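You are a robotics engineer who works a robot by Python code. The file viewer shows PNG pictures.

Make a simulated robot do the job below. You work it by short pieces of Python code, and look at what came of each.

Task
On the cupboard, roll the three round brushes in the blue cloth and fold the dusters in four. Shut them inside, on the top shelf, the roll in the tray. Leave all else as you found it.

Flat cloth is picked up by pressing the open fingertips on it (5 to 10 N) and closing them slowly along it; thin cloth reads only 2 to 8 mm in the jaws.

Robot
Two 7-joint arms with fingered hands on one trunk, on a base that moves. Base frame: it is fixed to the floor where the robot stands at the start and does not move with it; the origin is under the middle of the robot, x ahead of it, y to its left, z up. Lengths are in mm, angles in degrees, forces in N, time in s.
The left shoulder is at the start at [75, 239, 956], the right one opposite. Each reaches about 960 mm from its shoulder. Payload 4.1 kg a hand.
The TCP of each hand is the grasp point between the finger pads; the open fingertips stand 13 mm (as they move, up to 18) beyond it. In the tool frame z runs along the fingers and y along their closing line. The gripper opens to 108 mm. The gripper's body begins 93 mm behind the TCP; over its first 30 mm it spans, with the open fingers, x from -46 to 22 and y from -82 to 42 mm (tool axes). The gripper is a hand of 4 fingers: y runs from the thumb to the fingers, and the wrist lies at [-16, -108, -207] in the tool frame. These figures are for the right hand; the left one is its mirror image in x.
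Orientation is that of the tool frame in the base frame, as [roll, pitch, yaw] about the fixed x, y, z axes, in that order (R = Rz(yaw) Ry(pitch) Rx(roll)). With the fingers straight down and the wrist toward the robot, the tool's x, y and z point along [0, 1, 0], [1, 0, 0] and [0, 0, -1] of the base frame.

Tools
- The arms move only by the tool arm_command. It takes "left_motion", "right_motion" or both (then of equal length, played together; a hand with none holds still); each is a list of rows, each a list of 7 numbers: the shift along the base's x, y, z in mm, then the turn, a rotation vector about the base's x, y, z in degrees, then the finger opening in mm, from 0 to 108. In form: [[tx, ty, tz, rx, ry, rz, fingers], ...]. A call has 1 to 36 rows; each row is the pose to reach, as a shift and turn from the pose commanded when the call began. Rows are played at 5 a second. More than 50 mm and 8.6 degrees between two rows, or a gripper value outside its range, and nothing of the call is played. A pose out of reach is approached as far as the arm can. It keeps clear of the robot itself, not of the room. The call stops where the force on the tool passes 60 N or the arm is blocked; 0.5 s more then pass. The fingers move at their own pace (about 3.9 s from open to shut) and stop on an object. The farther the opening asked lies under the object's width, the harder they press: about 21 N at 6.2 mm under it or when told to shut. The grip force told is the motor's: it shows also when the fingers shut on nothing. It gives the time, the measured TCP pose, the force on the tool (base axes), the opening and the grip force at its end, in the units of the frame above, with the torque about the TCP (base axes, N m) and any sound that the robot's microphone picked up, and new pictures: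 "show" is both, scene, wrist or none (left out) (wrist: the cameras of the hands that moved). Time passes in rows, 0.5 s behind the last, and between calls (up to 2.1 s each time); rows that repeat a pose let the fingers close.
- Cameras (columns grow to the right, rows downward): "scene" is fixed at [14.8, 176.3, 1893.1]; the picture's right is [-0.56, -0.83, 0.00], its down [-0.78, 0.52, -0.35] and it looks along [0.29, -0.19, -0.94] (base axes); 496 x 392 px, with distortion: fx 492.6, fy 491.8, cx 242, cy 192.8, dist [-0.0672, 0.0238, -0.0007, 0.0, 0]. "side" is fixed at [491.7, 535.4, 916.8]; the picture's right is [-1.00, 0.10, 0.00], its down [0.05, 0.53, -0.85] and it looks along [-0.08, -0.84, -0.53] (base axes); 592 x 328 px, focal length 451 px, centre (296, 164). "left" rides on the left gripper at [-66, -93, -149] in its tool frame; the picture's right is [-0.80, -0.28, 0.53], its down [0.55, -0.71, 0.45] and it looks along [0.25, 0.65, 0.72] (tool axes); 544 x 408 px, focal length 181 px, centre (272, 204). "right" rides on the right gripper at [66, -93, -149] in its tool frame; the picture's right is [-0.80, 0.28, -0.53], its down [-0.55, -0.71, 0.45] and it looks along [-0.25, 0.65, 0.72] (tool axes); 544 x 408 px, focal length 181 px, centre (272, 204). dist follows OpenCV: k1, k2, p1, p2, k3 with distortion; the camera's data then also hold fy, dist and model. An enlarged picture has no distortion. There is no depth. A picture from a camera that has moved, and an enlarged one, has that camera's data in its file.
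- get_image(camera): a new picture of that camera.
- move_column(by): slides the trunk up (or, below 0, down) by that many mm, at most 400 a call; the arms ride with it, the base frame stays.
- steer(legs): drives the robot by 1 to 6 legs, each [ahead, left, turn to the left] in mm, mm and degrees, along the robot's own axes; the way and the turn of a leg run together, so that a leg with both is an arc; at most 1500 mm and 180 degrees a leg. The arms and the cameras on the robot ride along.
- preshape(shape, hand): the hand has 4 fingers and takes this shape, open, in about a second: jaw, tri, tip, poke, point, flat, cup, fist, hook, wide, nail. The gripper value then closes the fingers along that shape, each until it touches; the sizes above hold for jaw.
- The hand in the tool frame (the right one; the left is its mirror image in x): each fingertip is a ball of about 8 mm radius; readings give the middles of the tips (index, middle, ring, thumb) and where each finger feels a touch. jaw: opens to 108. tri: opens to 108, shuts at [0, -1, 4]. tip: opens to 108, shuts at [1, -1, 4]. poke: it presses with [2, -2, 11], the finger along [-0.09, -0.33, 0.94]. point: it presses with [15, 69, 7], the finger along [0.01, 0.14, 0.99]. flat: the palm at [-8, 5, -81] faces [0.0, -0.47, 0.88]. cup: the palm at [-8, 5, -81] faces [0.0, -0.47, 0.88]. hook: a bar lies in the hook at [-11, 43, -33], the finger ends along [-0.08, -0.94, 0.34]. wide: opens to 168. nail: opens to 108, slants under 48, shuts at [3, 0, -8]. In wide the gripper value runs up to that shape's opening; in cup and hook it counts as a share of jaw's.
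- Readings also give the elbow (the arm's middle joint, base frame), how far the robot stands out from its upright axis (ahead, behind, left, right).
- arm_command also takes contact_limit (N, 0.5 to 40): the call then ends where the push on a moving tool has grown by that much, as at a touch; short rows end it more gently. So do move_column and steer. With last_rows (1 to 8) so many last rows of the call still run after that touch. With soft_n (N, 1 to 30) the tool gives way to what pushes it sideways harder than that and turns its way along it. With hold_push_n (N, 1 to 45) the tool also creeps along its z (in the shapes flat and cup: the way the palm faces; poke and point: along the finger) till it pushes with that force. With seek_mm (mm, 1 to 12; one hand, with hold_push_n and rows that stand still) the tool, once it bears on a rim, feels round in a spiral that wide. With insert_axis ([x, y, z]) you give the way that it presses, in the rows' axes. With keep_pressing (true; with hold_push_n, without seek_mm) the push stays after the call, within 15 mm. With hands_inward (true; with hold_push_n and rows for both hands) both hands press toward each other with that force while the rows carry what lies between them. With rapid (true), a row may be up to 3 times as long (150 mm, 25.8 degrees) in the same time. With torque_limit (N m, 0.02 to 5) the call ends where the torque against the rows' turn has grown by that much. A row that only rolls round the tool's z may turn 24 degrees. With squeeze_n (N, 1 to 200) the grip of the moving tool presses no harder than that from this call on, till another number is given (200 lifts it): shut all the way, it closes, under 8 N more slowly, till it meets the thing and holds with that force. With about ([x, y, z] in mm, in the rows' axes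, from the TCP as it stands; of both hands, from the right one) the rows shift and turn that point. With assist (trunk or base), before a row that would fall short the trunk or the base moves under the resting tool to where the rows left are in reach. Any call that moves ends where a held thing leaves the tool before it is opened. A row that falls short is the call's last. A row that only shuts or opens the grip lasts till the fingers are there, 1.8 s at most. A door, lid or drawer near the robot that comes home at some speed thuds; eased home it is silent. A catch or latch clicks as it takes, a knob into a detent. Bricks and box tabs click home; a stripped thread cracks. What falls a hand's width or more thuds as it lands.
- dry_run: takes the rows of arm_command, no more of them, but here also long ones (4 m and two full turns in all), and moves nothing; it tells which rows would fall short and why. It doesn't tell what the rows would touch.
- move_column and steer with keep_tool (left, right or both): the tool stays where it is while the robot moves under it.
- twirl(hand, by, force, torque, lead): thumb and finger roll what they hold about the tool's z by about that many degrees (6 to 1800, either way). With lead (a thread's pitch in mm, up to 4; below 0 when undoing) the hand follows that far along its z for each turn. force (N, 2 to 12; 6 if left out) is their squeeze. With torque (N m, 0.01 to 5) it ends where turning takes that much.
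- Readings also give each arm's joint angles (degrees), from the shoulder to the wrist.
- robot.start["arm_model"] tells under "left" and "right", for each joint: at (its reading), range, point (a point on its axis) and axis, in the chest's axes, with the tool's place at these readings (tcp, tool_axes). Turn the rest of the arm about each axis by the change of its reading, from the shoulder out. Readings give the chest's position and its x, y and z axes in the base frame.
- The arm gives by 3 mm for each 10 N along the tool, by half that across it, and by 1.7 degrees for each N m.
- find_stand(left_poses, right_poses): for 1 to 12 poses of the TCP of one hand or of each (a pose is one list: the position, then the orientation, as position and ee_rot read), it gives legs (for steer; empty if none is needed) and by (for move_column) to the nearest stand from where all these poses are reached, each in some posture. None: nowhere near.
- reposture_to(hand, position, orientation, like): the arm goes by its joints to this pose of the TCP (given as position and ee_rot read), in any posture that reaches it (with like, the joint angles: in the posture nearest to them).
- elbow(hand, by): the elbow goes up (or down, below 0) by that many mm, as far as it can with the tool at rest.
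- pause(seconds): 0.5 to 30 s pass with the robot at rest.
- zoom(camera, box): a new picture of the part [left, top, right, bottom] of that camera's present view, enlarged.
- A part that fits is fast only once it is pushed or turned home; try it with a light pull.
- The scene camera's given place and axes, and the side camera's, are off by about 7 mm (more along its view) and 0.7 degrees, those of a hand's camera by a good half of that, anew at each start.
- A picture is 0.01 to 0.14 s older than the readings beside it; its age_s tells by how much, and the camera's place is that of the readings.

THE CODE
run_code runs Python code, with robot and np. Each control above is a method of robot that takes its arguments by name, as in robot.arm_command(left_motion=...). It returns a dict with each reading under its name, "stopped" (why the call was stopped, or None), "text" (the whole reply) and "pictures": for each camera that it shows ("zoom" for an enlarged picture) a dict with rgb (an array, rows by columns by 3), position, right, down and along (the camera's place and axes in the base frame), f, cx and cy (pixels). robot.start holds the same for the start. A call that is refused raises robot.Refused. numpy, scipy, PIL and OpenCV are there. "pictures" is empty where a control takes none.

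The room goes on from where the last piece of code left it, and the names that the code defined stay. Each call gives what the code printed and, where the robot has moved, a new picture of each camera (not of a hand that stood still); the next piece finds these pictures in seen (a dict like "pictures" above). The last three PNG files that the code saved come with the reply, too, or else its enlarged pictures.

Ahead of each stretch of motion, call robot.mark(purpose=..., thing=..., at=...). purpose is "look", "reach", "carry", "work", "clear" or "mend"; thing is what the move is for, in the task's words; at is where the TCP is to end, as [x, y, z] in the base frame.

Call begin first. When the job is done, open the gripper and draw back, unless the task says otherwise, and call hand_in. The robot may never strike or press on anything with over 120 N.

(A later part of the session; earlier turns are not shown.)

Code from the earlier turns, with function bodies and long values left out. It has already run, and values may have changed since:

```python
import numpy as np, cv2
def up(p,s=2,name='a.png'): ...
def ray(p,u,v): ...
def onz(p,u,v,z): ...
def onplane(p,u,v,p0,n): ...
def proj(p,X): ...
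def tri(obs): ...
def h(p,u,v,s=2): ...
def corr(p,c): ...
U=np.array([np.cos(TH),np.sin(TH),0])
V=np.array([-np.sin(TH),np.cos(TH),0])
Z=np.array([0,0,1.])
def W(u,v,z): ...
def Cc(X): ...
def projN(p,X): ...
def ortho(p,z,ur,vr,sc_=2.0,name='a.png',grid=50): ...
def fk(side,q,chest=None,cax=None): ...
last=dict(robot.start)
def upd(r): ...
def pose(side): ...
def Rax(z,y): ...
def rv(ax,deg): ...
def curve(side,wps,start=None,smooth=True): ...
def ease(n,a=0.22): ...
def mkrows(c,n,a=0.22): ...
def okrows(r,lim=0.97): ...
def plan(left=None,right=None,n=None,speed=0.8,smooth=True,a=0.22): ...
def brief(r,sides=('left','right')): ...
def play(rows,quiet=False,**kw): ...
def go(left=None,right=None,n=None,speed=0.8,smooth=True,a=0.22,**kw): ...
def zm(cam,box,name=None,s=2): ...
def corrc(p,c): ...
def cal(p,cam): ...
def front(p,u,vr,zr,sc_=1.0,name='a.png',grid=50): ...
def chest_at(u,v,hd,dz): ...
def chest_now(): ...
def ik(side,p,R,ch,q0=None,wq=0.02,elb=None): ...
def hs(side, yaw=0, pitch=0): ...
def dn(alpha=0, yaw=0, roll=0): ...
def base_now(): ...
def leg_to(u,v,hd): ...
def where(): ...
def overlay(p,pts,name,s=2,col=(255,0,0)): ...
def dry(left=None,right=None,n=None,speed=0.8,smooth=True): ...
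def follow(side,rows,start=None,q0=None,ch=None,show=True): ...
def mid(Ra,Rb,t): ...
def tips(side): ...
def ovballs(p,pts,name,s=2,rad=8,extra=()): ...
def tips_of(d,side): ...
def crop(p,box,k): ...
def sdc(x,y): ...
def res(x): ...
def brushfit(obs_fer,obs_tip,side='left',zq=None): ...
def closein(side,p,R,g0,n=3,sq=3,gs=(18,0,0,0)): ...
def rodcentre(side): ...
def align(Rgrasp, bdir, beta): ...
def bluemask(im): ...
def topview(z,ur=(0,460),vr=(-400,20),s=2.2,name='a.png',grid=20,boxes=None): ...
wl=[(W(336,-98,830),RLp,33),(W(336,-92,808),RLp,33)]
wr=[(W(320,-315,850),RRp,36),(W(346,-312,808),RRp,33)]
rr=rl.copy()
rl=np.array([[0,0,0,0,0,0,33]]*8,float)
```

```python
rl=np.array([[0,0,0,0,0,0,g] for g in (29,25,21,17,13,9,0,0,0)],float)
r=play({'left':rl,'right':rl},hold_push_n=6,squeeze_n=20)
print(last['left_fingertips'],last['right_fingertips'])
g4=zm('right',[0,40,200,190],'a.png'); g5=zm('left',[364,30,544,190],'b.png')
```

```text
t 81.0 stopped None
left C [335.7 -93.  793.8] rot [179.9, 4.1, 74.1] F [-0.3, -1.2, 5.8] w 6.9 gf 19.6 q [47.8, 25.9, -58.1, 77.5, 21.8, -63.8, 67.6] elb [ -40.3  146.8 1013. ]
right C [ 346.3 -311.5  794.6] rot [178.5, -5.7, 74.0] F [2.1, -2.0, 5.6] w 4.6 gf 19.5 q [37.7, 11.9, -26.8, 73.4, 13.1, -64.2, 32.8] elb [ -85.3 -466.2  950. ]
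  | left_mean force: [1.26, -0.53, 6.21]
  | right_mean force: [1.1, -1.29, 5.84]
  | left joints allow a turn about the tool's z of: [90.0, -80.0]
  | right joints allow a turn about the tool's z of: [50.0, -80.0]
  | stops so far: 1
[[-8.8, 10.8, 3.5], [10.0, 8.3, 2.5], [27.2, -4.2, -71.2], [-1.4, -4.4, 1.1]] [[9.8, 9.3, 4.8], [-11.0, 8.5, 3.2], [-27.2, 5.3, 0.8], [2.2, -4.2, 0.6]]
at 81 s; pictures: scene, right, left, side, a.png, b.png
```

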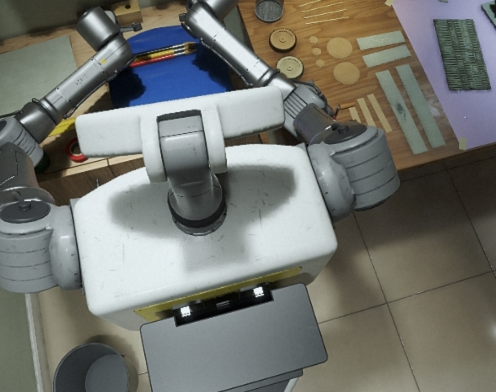

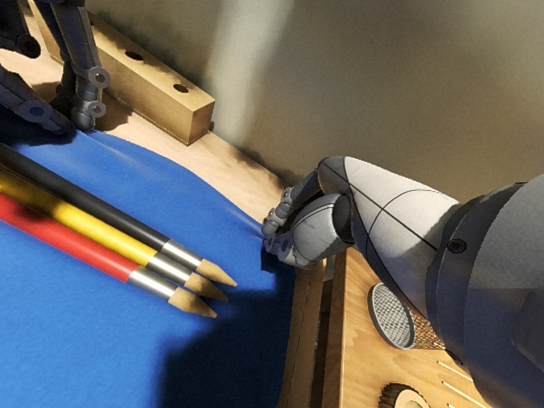

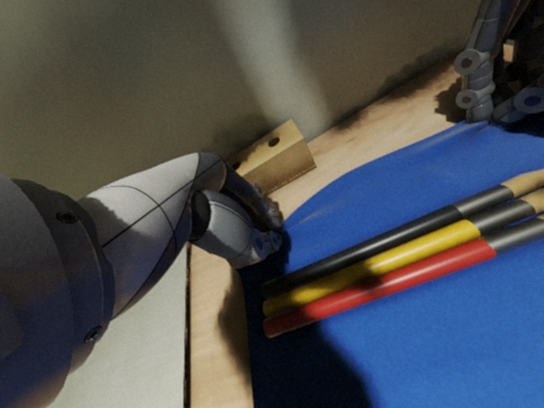

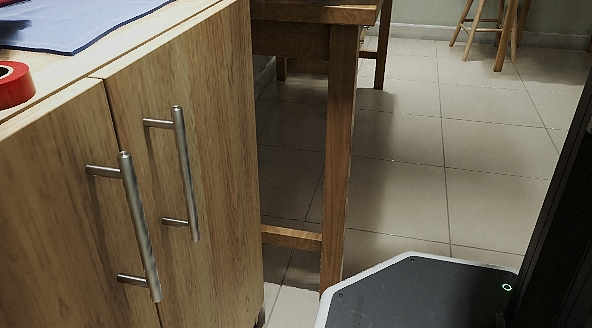

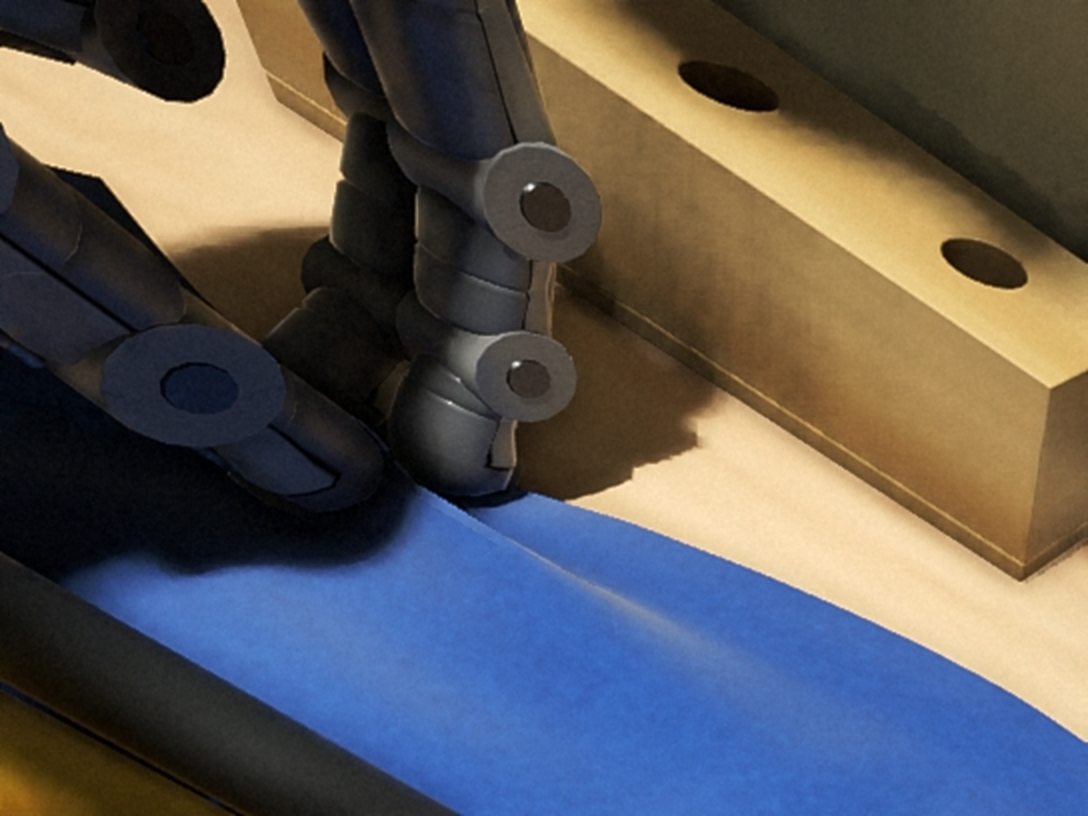

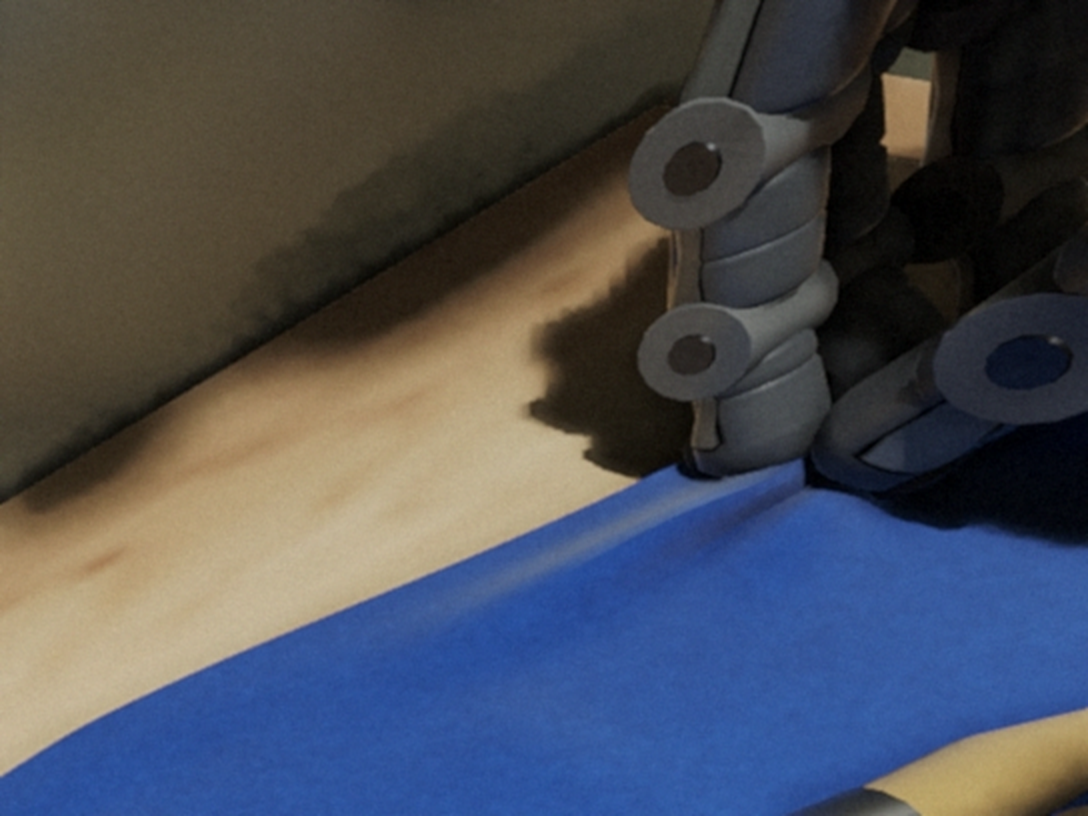

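```python
pl,Rl=pose('left');pr,Rr=pose('right')
N4=rv(Z,4).apply(U); A4=rv(Z,4).apply(V)
r=go(left=[(pl+10*Z,Rl,0),(pl+27*Z-5*N4,rv(A4,-5)*Rl,0)],right=[(pr+10*Z,Rr,0),(pr+27*Z-5*N4,rv(A4,-5)*Rr,0)],n=5)
g4=zm('right',[0,40,290,300],'a.png'); g5=zm('left',[250,30,544,340],'b.png')
```

```text
t 82.6 stopped stopped in row 5 (right hand): the held thing left the tool; the commanded pose is now the measured one
left C [330.5 -92.8 818.2] rot [175.1, 4.1, 73.8] F [0.3, -0.3, 0.9] w 6.6 gf 20.2 q [46.1, 27.6, -57.4, 83.7, 15.8, -65.7, 70.6] elb [ -49.5  160.4 1009. ]
right C [ 340.7 -312.   820.7] rot [173.4, -6.0, 74.6] F [0.3, 0.1, -0.6] w 0.3 gf 20.1 q [34.7, 12.6, -26.2, 80.9, 9.5, -64.1, 34.1] elb [-100.9 -476.1  938. ]
  | left joints allow a turn about the tool's z of: [60.0, -100.0]
  | right joints allow a turn about the tool's z of: [50.0, -100.0]
  | stops so far: 1
  | stopped in row 5 (right hand): the held thing left the tool; the commanded pose is now the measured one
at 83 s; pictures: scene, right, left, side, a.png, b.png
```

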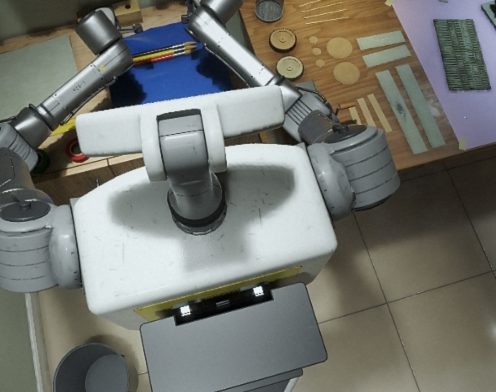

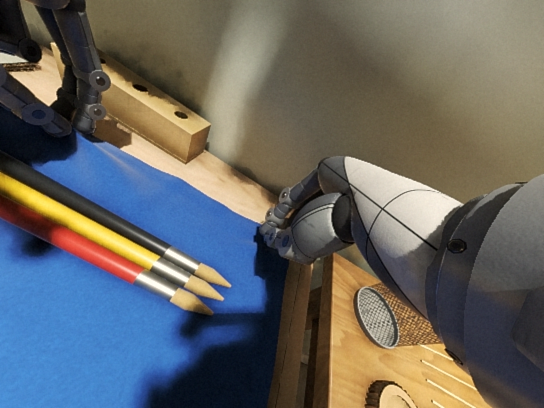

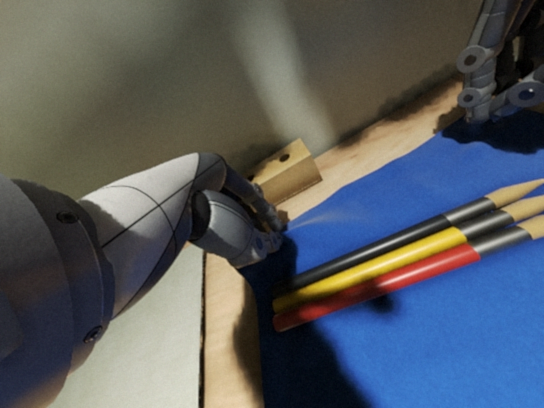

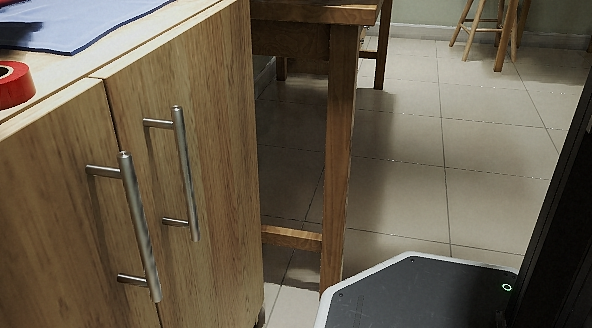

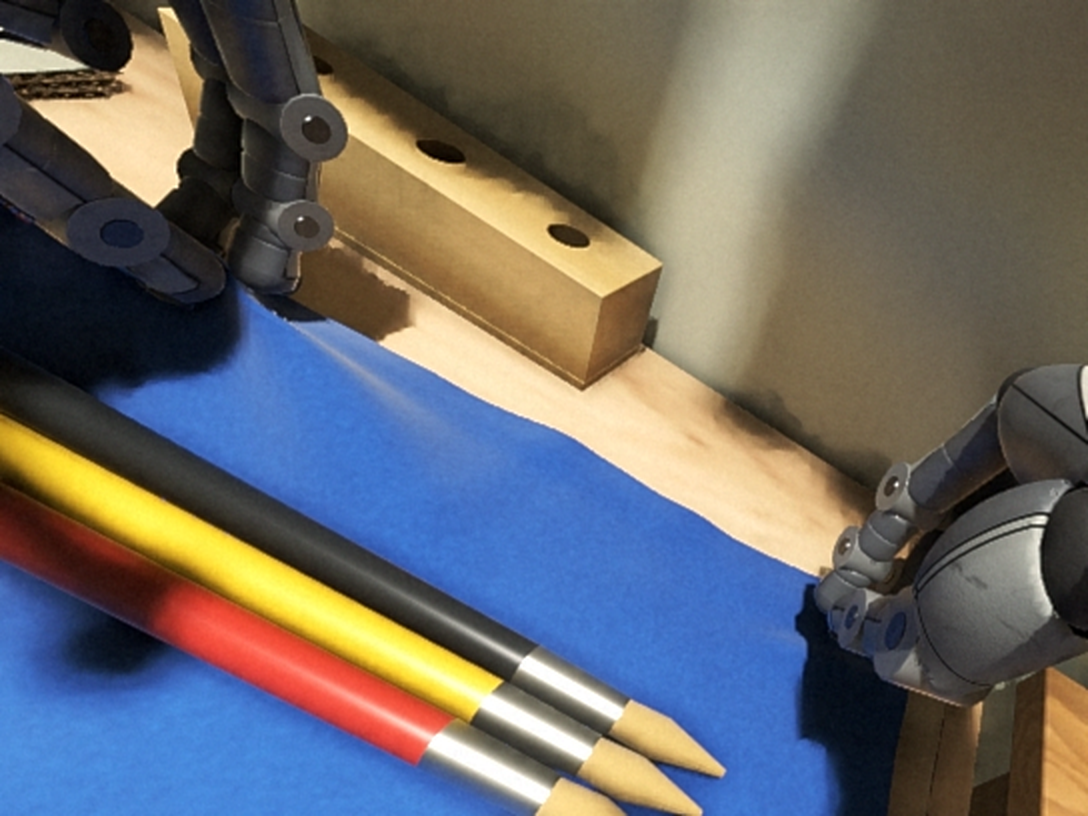

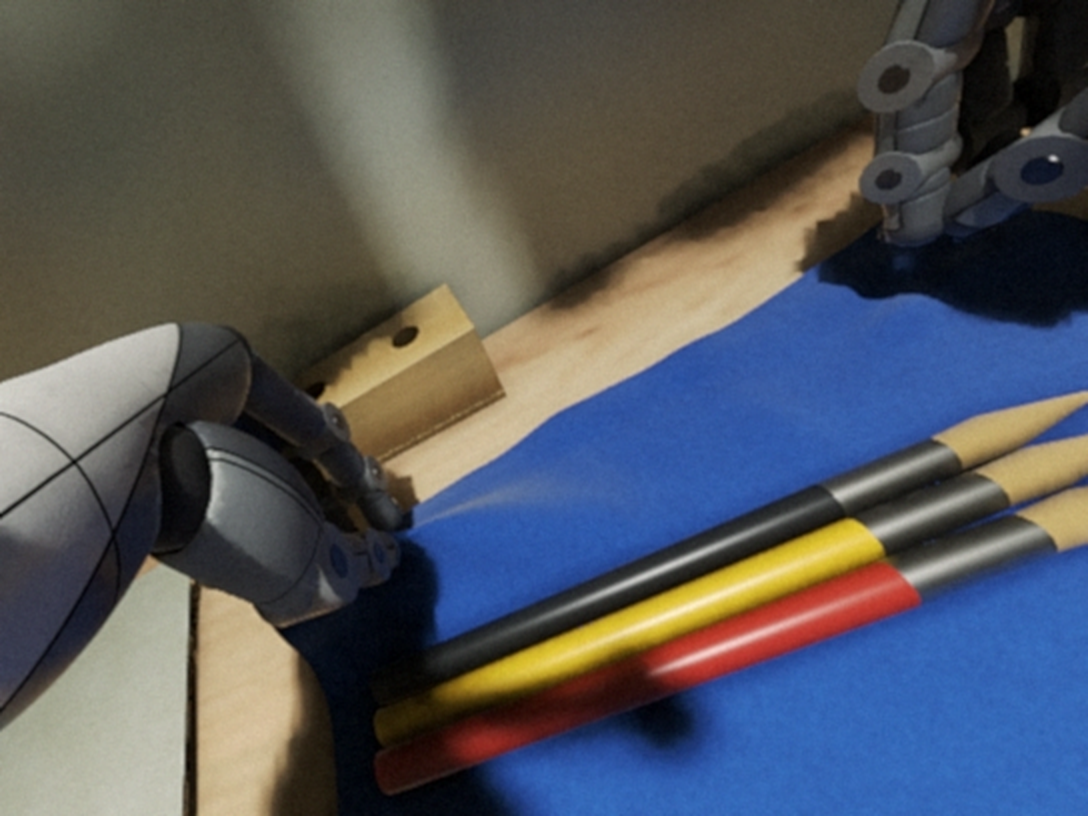

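```python
ortho(cal(seen['right'],'right'),784,(220,420),(-400,-20),2.8,'a.png',20);
ortho(cal(seen['left'],'left'),784,(220,420),(-400,-20),2.8,'b.png',20);
```

```text
at 83 s; pictures: a.png, b.png
```

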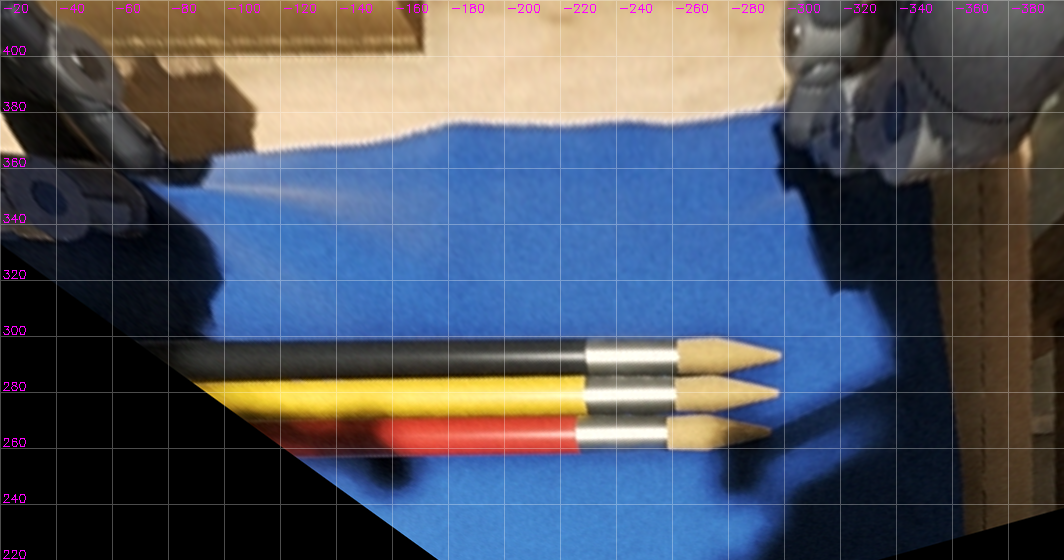

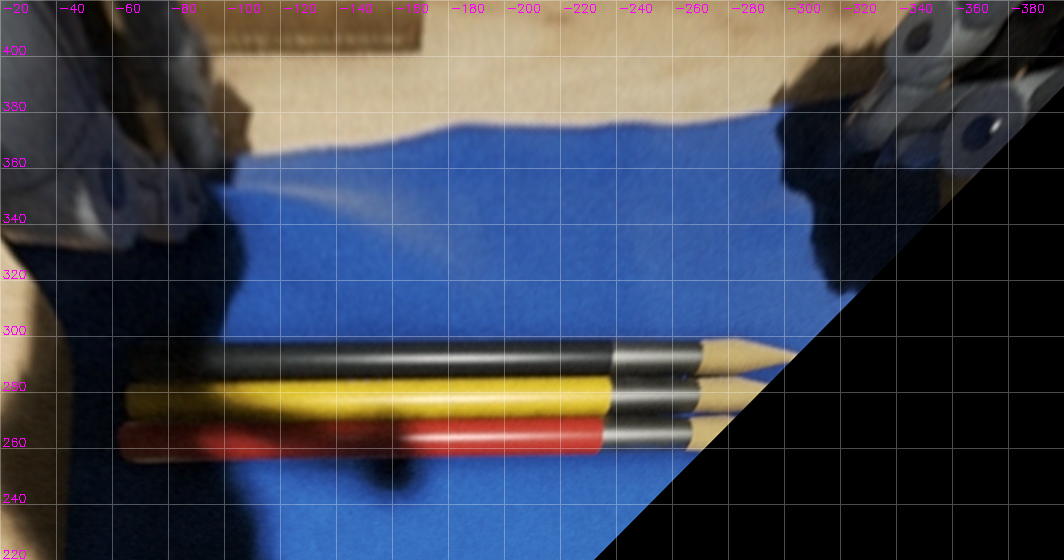

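```python
robot.mark(purpose='mend',thing='blue cloth',at=W(346,-312,795).round().tolist())
RRp=dn(1.5,2,6)
rows=plan(right=[(W(346,-312,812),RRp,40),(W(346,-312,800),RRp,48)],n=4)['right']
l=rows[-1].copy(); l2=l.copy(); l2[2]-=4
rows=np.vstack([rows,l,l]+[l2]*7)
r=play({'right':rows},hold_push_n=7,quiet=True); brief(r)
print([Cc(t) for t in tips('right')])
g5=zm('left',[364,30,544,190],'b.png')
```

```text
t 85.7 stopped None
left C [330.6 -92.5 817.9] rot [175.2, 4.1, 73.9] F [1.2, 0.2, 1.4] w 6.6 gf 20.2 q [46.1, 27.6, -57.4, 83.6, 15.9, -65.6, 70.5] elb [ -49.5  160.4 1009. ]
right C [ 347.  -311.8  795.9] rot [178.5, -5.8, 71.9] F [1.2, -2.6, 6.3] w 46.9 gf 0.0 q [37.6, 11.1, -26.1, 73.4, 11.2, -64.9, 34.7] elb [ -85.7 -462.1  948. ]
  | left_mean force: [0.59, 0.16, 2.05]
  | right_mean force: [0.34, -0.68, 6.31]
  | right joints allow a turn about the tool's z of: [50.0, -80.0]
  | stops so far: 1
[array([ 377.8, -302.5,  792.7]), array([ 380.3, -318.9,  792.1]), array([ 379.9, -337.6,  794.8]), array([ 316.6, -315.5,  791.8])]
at 86 s; pictures: scene, right, side, b.png
```

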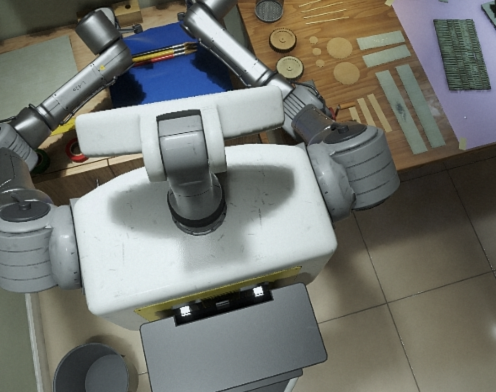

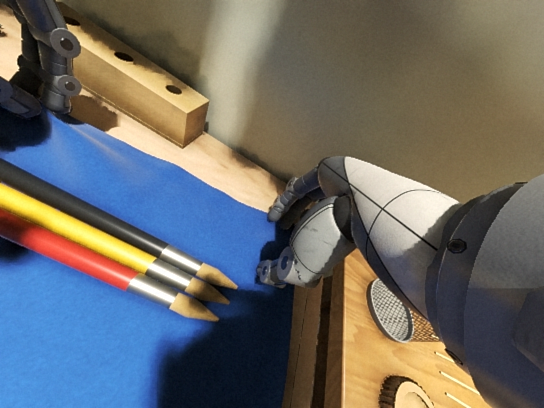

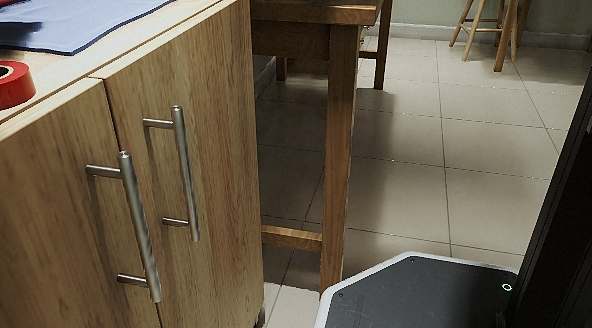

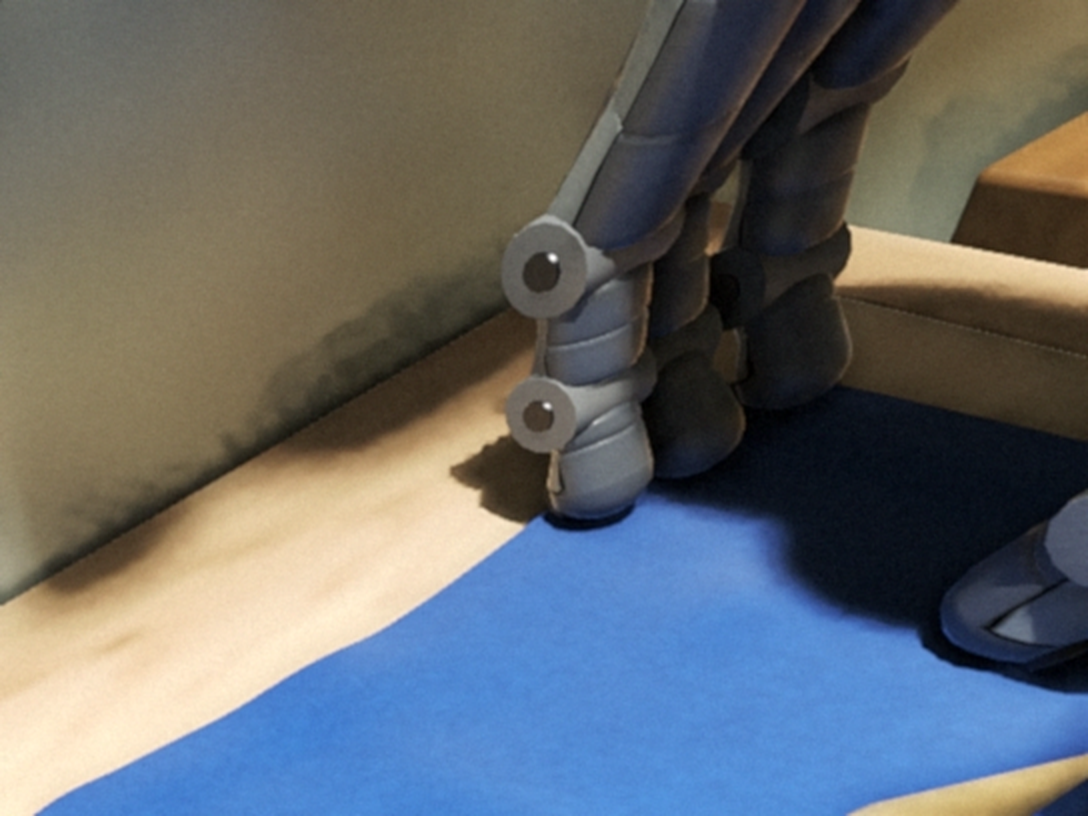

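```python
gs=(44,40,36,32,28,24,20,16,12,0,0,0)
rows=np.array([np.r_[-U*min(1,(i+1)/9)*8,0,0,0,g] for i,g in enumerate(gs)])
r=play({'right':rows},hold_push_n=7,squeeze_n=20)
print(last['right_fingertips'])
g5=zm('left',[364,30,544,190],'b.png')
```

```text
t 90.2 stopped None
right C [ 339.6 -310.8  794. ] rot [178.3, -5.8, 72.1] F [1.2, -1.8, 5.1] w 10.6 gf 20.4 q [36.3, 11.1, -26.2, 75.2, 10.5, -65.3, 34.8] elb [ -92.7 -463.5  943. ]
  | left_mean force: [0.16, 0.81, 1.33]
  | right_mean force: [1.13, -2.43, 6.82]
  | right joints allow a turn about the tool's z of: [50.0, -80.0]
  | stops so far: 1
[[8.1, 12.0, 3.4], [-10.0, 12.4, 3.6], [-26.0, 9.0, 0.0], [1.4, -4.9, 0.8]]
at 90 s; pictures: scene, right, side, b.png
```

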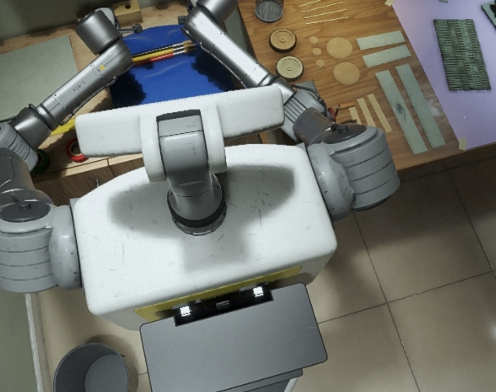

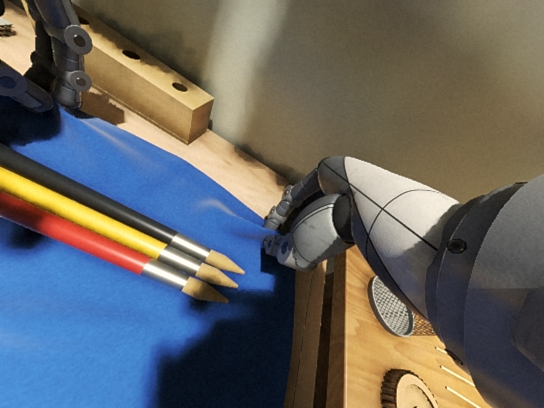

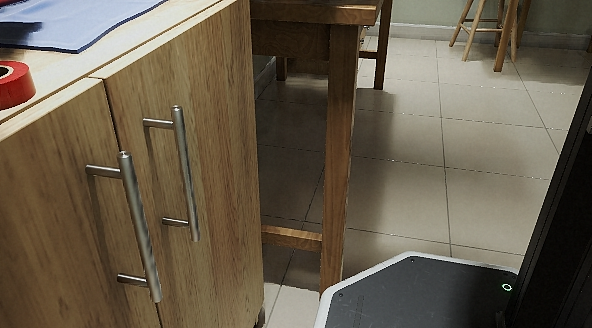

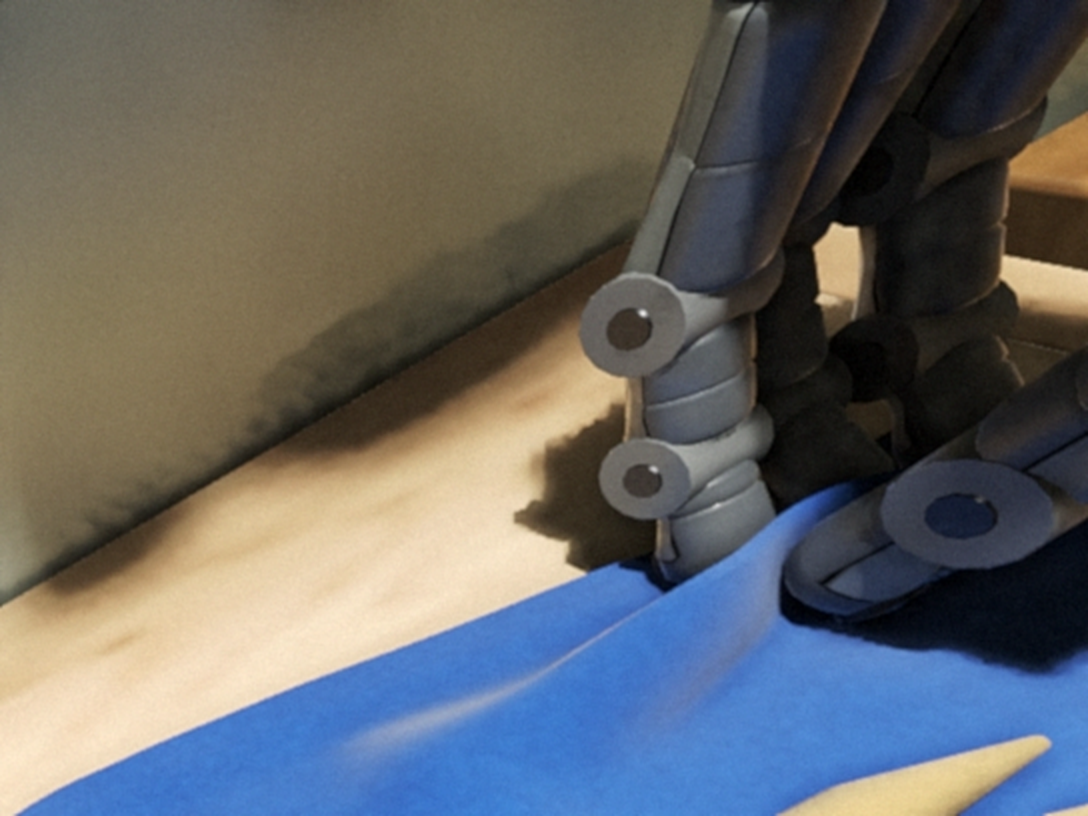

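```python
robot.mark(purpose='work',thing='blue cloth',at=W(262,-92,828).round().tolist())
wl=[(W(327,-92.5,824),dn(7,3,-4),0),(W(305,-92,836),dn(18,2,-4),0),(W(265,-92,832),dn(32,1,-4),0)]
wr=[(W(334,-311,815),dn(7,2,6),0),(W(310,-311,836),dn(18,2,6),0),(W(270,-311,832),dn(32,1,6),0)]
if dry(left=wl,right=wr,n=12):
    r=go(left=wl,right=wr,n=12)
    g4=zm('right',[0,40,290,340],'a.png'); g5=zm('left',[230,30,544,340],'b.png'); g6=zm('scene',[95,0,255,115],'c.png')
```

```text
12 rows: every row is in reach
t 93.9 stopped None
left C [265.  -91.5 831.6] rot [148.1, 4.1, 71.3] F [-0.1, -0.8, 2.0] w 7.3 gf 19.6 q [29.9, 30.4, -59.9, 96.1, -28.2, -61.0, 88.8] elb [-138.1  199.6  945. ]
right C [ 269.3 -311.3  828.8] rot [148.0, -6.0, 71.3] F [0.0, -1.1, 0.8] w 4.6 gf 19.9 q [14.8, 13.0, -32.0, 95.1, -28.1, -45.0, 57.1] elb [-224.7 -495.4  873. ]
  | left joints allow a turn about the tool's z of: [360.0, -60.0]
  | right joints allow a turn about the tool's z of: [30.0, -350.0]
  | stops so far: 1
at 95 s; pictures: scene, right, left, side, a.png, b.png, c.png
```

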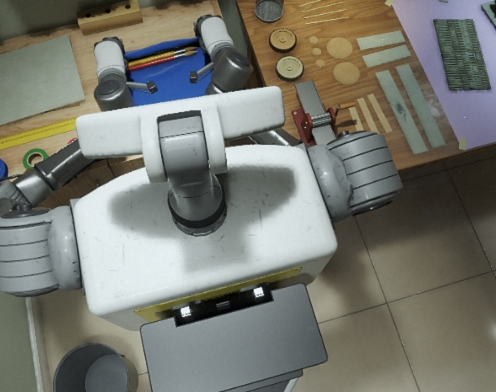

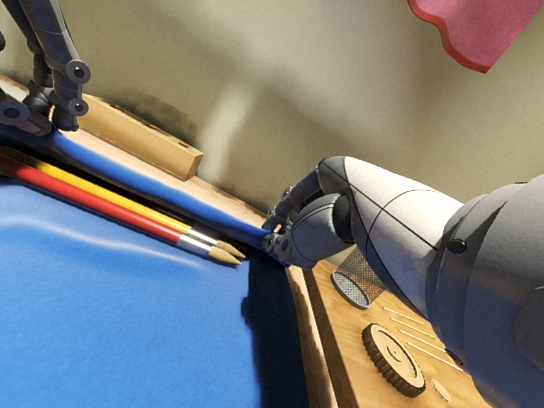

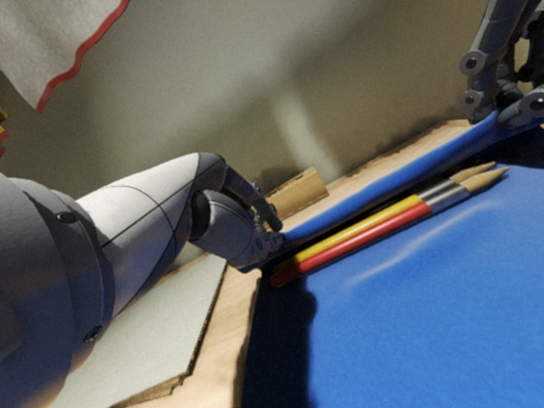

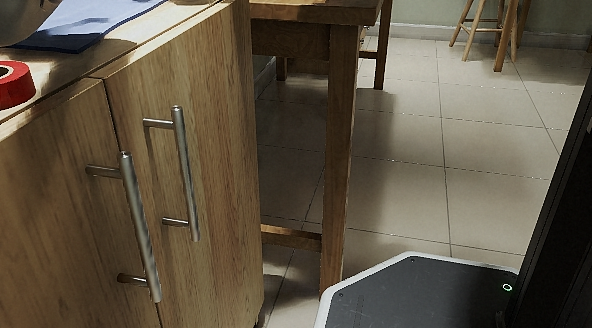

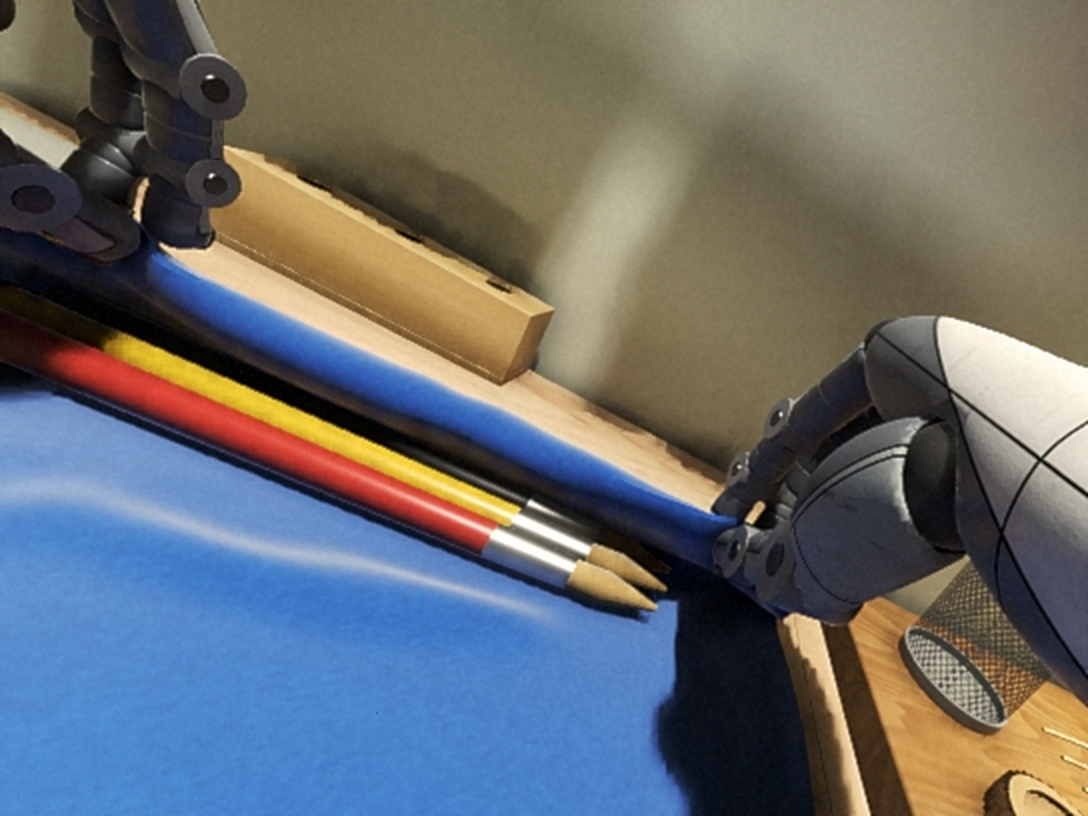

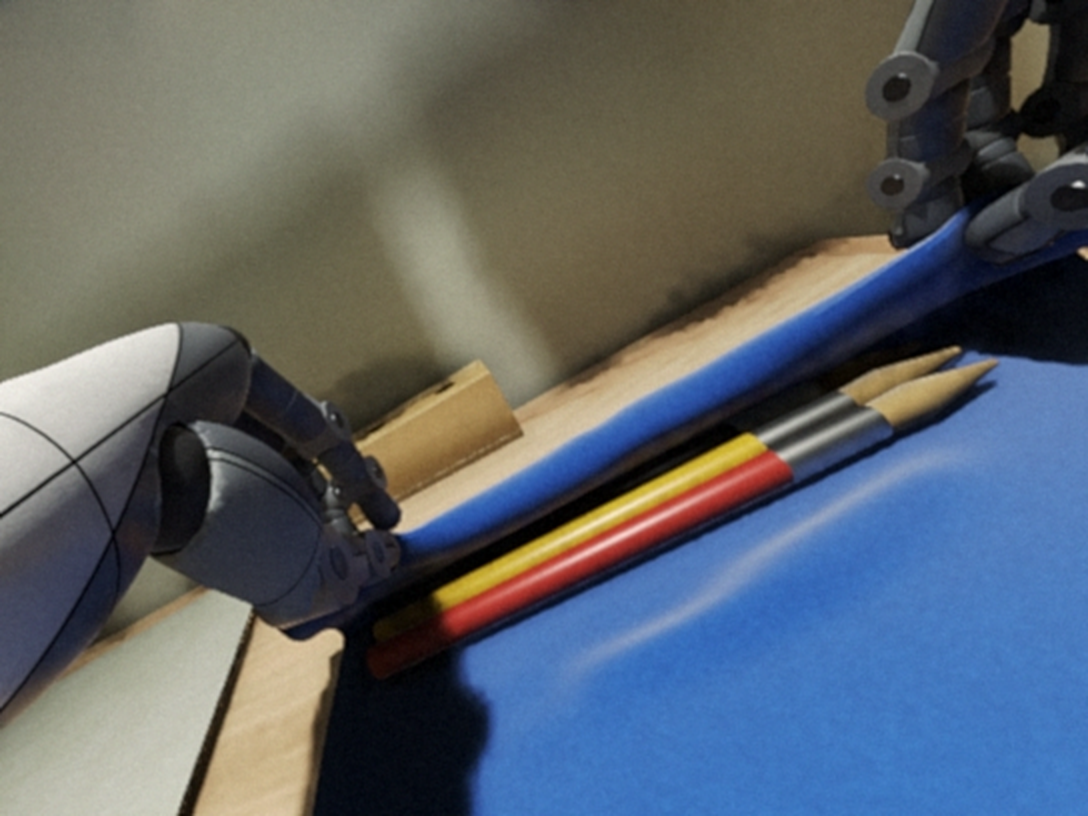

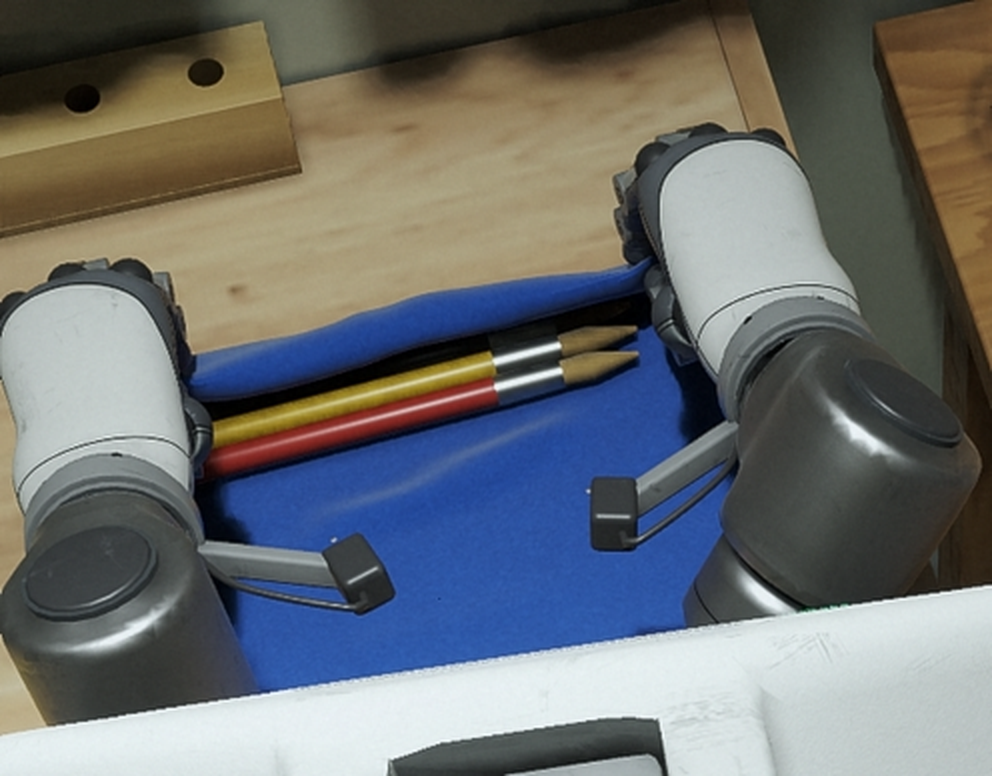

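```python
G4=cal(g4,'right');G5=cal(g5,'left');G6=cal(g6,'scene')
for k,ob in {'rtip':[h(G4,656,606),h(G5,996,362),h(G6,637,355)],'rfer':[h(G4,492,540),h(G5,784,466),h(G6,496,391)],'ytip':[h(G4,667,589),h(G5,960,350),h(G6,636,330)],'yfer':[h(G4,521,518),h(G5,762,443),h(G6,492,364)]}.items():
    X_,e=tri(ob); print(k,Cc(X_),e)
print('rbutt',Cc(onz(*h(G5,380,664),791)))
ortho(G6,791,(120,420),(-400,-20),2.8,'a.png',20);
print([Cc(t) for t in tips('left')],[Cc(t) for t in tips('right')])
```

```text
rtip [ 258.2 -293.4  792.9] [1.0, 1.1, 0.2]
rfer [ 254.9 -230.1  792.9] [0.4, 1.2, 0.8]
ytip [ 271.3 -296.3  792.7] [0.9, 1.1, 0.3]
yfer [ 268.  -232.5  795.6] [1.8, 1.5, 1.6]
rbutt [247.6 -72.5 791. ]
[array([ 277.1, -100.4,  835.4]), array([273.1, -81.2, 833.1]), array([223.1, -61.1, 887.7]), array([262. , -94.3, 828.7])] [array([ 281.8, -302.1,  831.6]), array([ 281.1, -321.3,  829.9]), array([ 273.5, -338.8,  828.7]), array([ 266. , -309.7,  825.9])]
at 95 s; pictures: a.png
```

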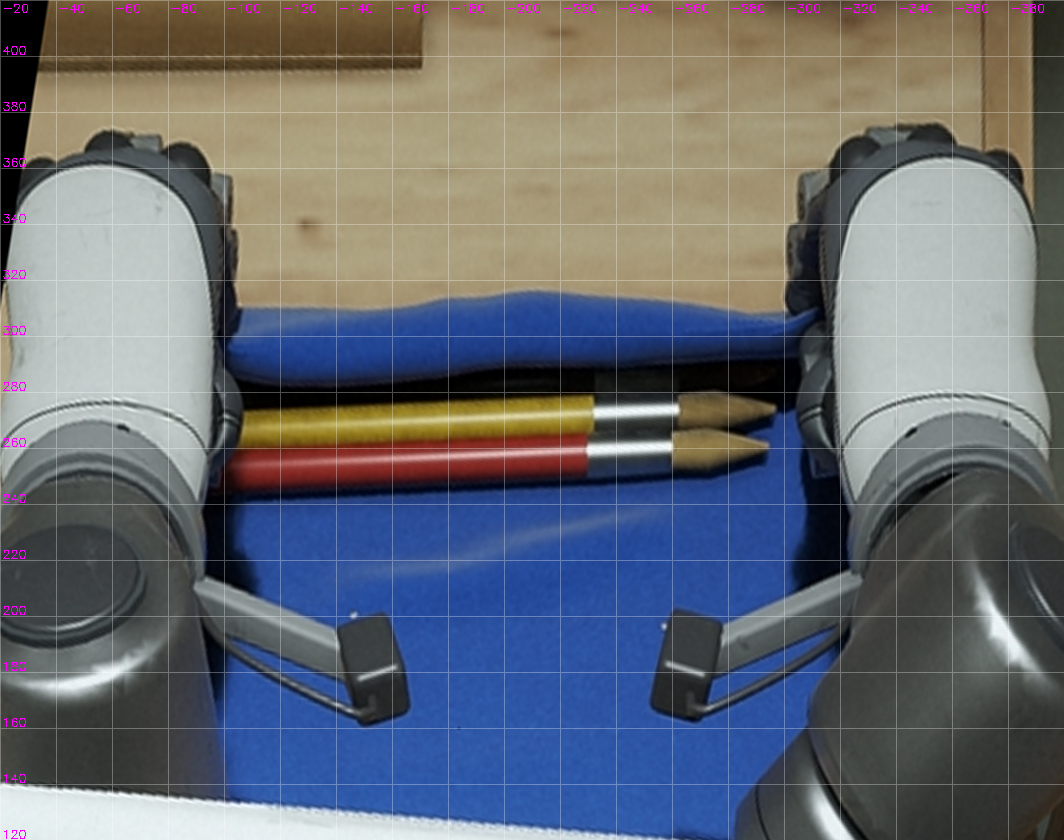

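```python
wl=[(W(245,-92,820),dn(36,1,-4),0),(W(222,-92,816),dn(38,1,-4),0),(W(208,-92,808),dn(38,1,-4),0)]
wr=[(W(252,-311,820),dn(36,1,6),0),(W(230,-311,816),dn(38,1,6),0),(W(216,-311,808),dn(38,1,6),0)]
if dry(left=wl,right=wr,n=10):
    r=go(left=wl,right=wr,n=10)
    g4=zm('right',[0,40,290,340],'a.png'); g5=zm('left',[230,30,544,340],'b.png'); g6=zm('scene',[95,0,255,115],'c.png')
```

```text
10 rows: every row is in reach
t 97.8 stopped None
left C [208.9 -92.1 808.8] rot [141.8, 3.9, 70.8] F [1.3, 1.0, 1.3] w 5.6 gf 20.4 q [21.5, 30.3, -61.4, 97.6, -44.9, -60.5, 96.0] elb [-190.5  206.2  918. ]
right C [ 215.5 -310.7  808.1] rot [142.0, -6.1, 70.8] F [2.0, -0.2, 1.2] w 4.6 gf 19.9 q [4.9, 11.9, -32.6, 96.5, -46.3, -37.1, 68.4] elb [-291.9 -492.   856. ]
  | left joints allow a turn about the tool's z of: [360.0, -60.0]
  | right joints allow a turn about the tool's z of: [30.0, -350.0]
  | stops so far: 1
at 98 s; pictures: scene, right, left, side, a.png, b.png, c.png
```

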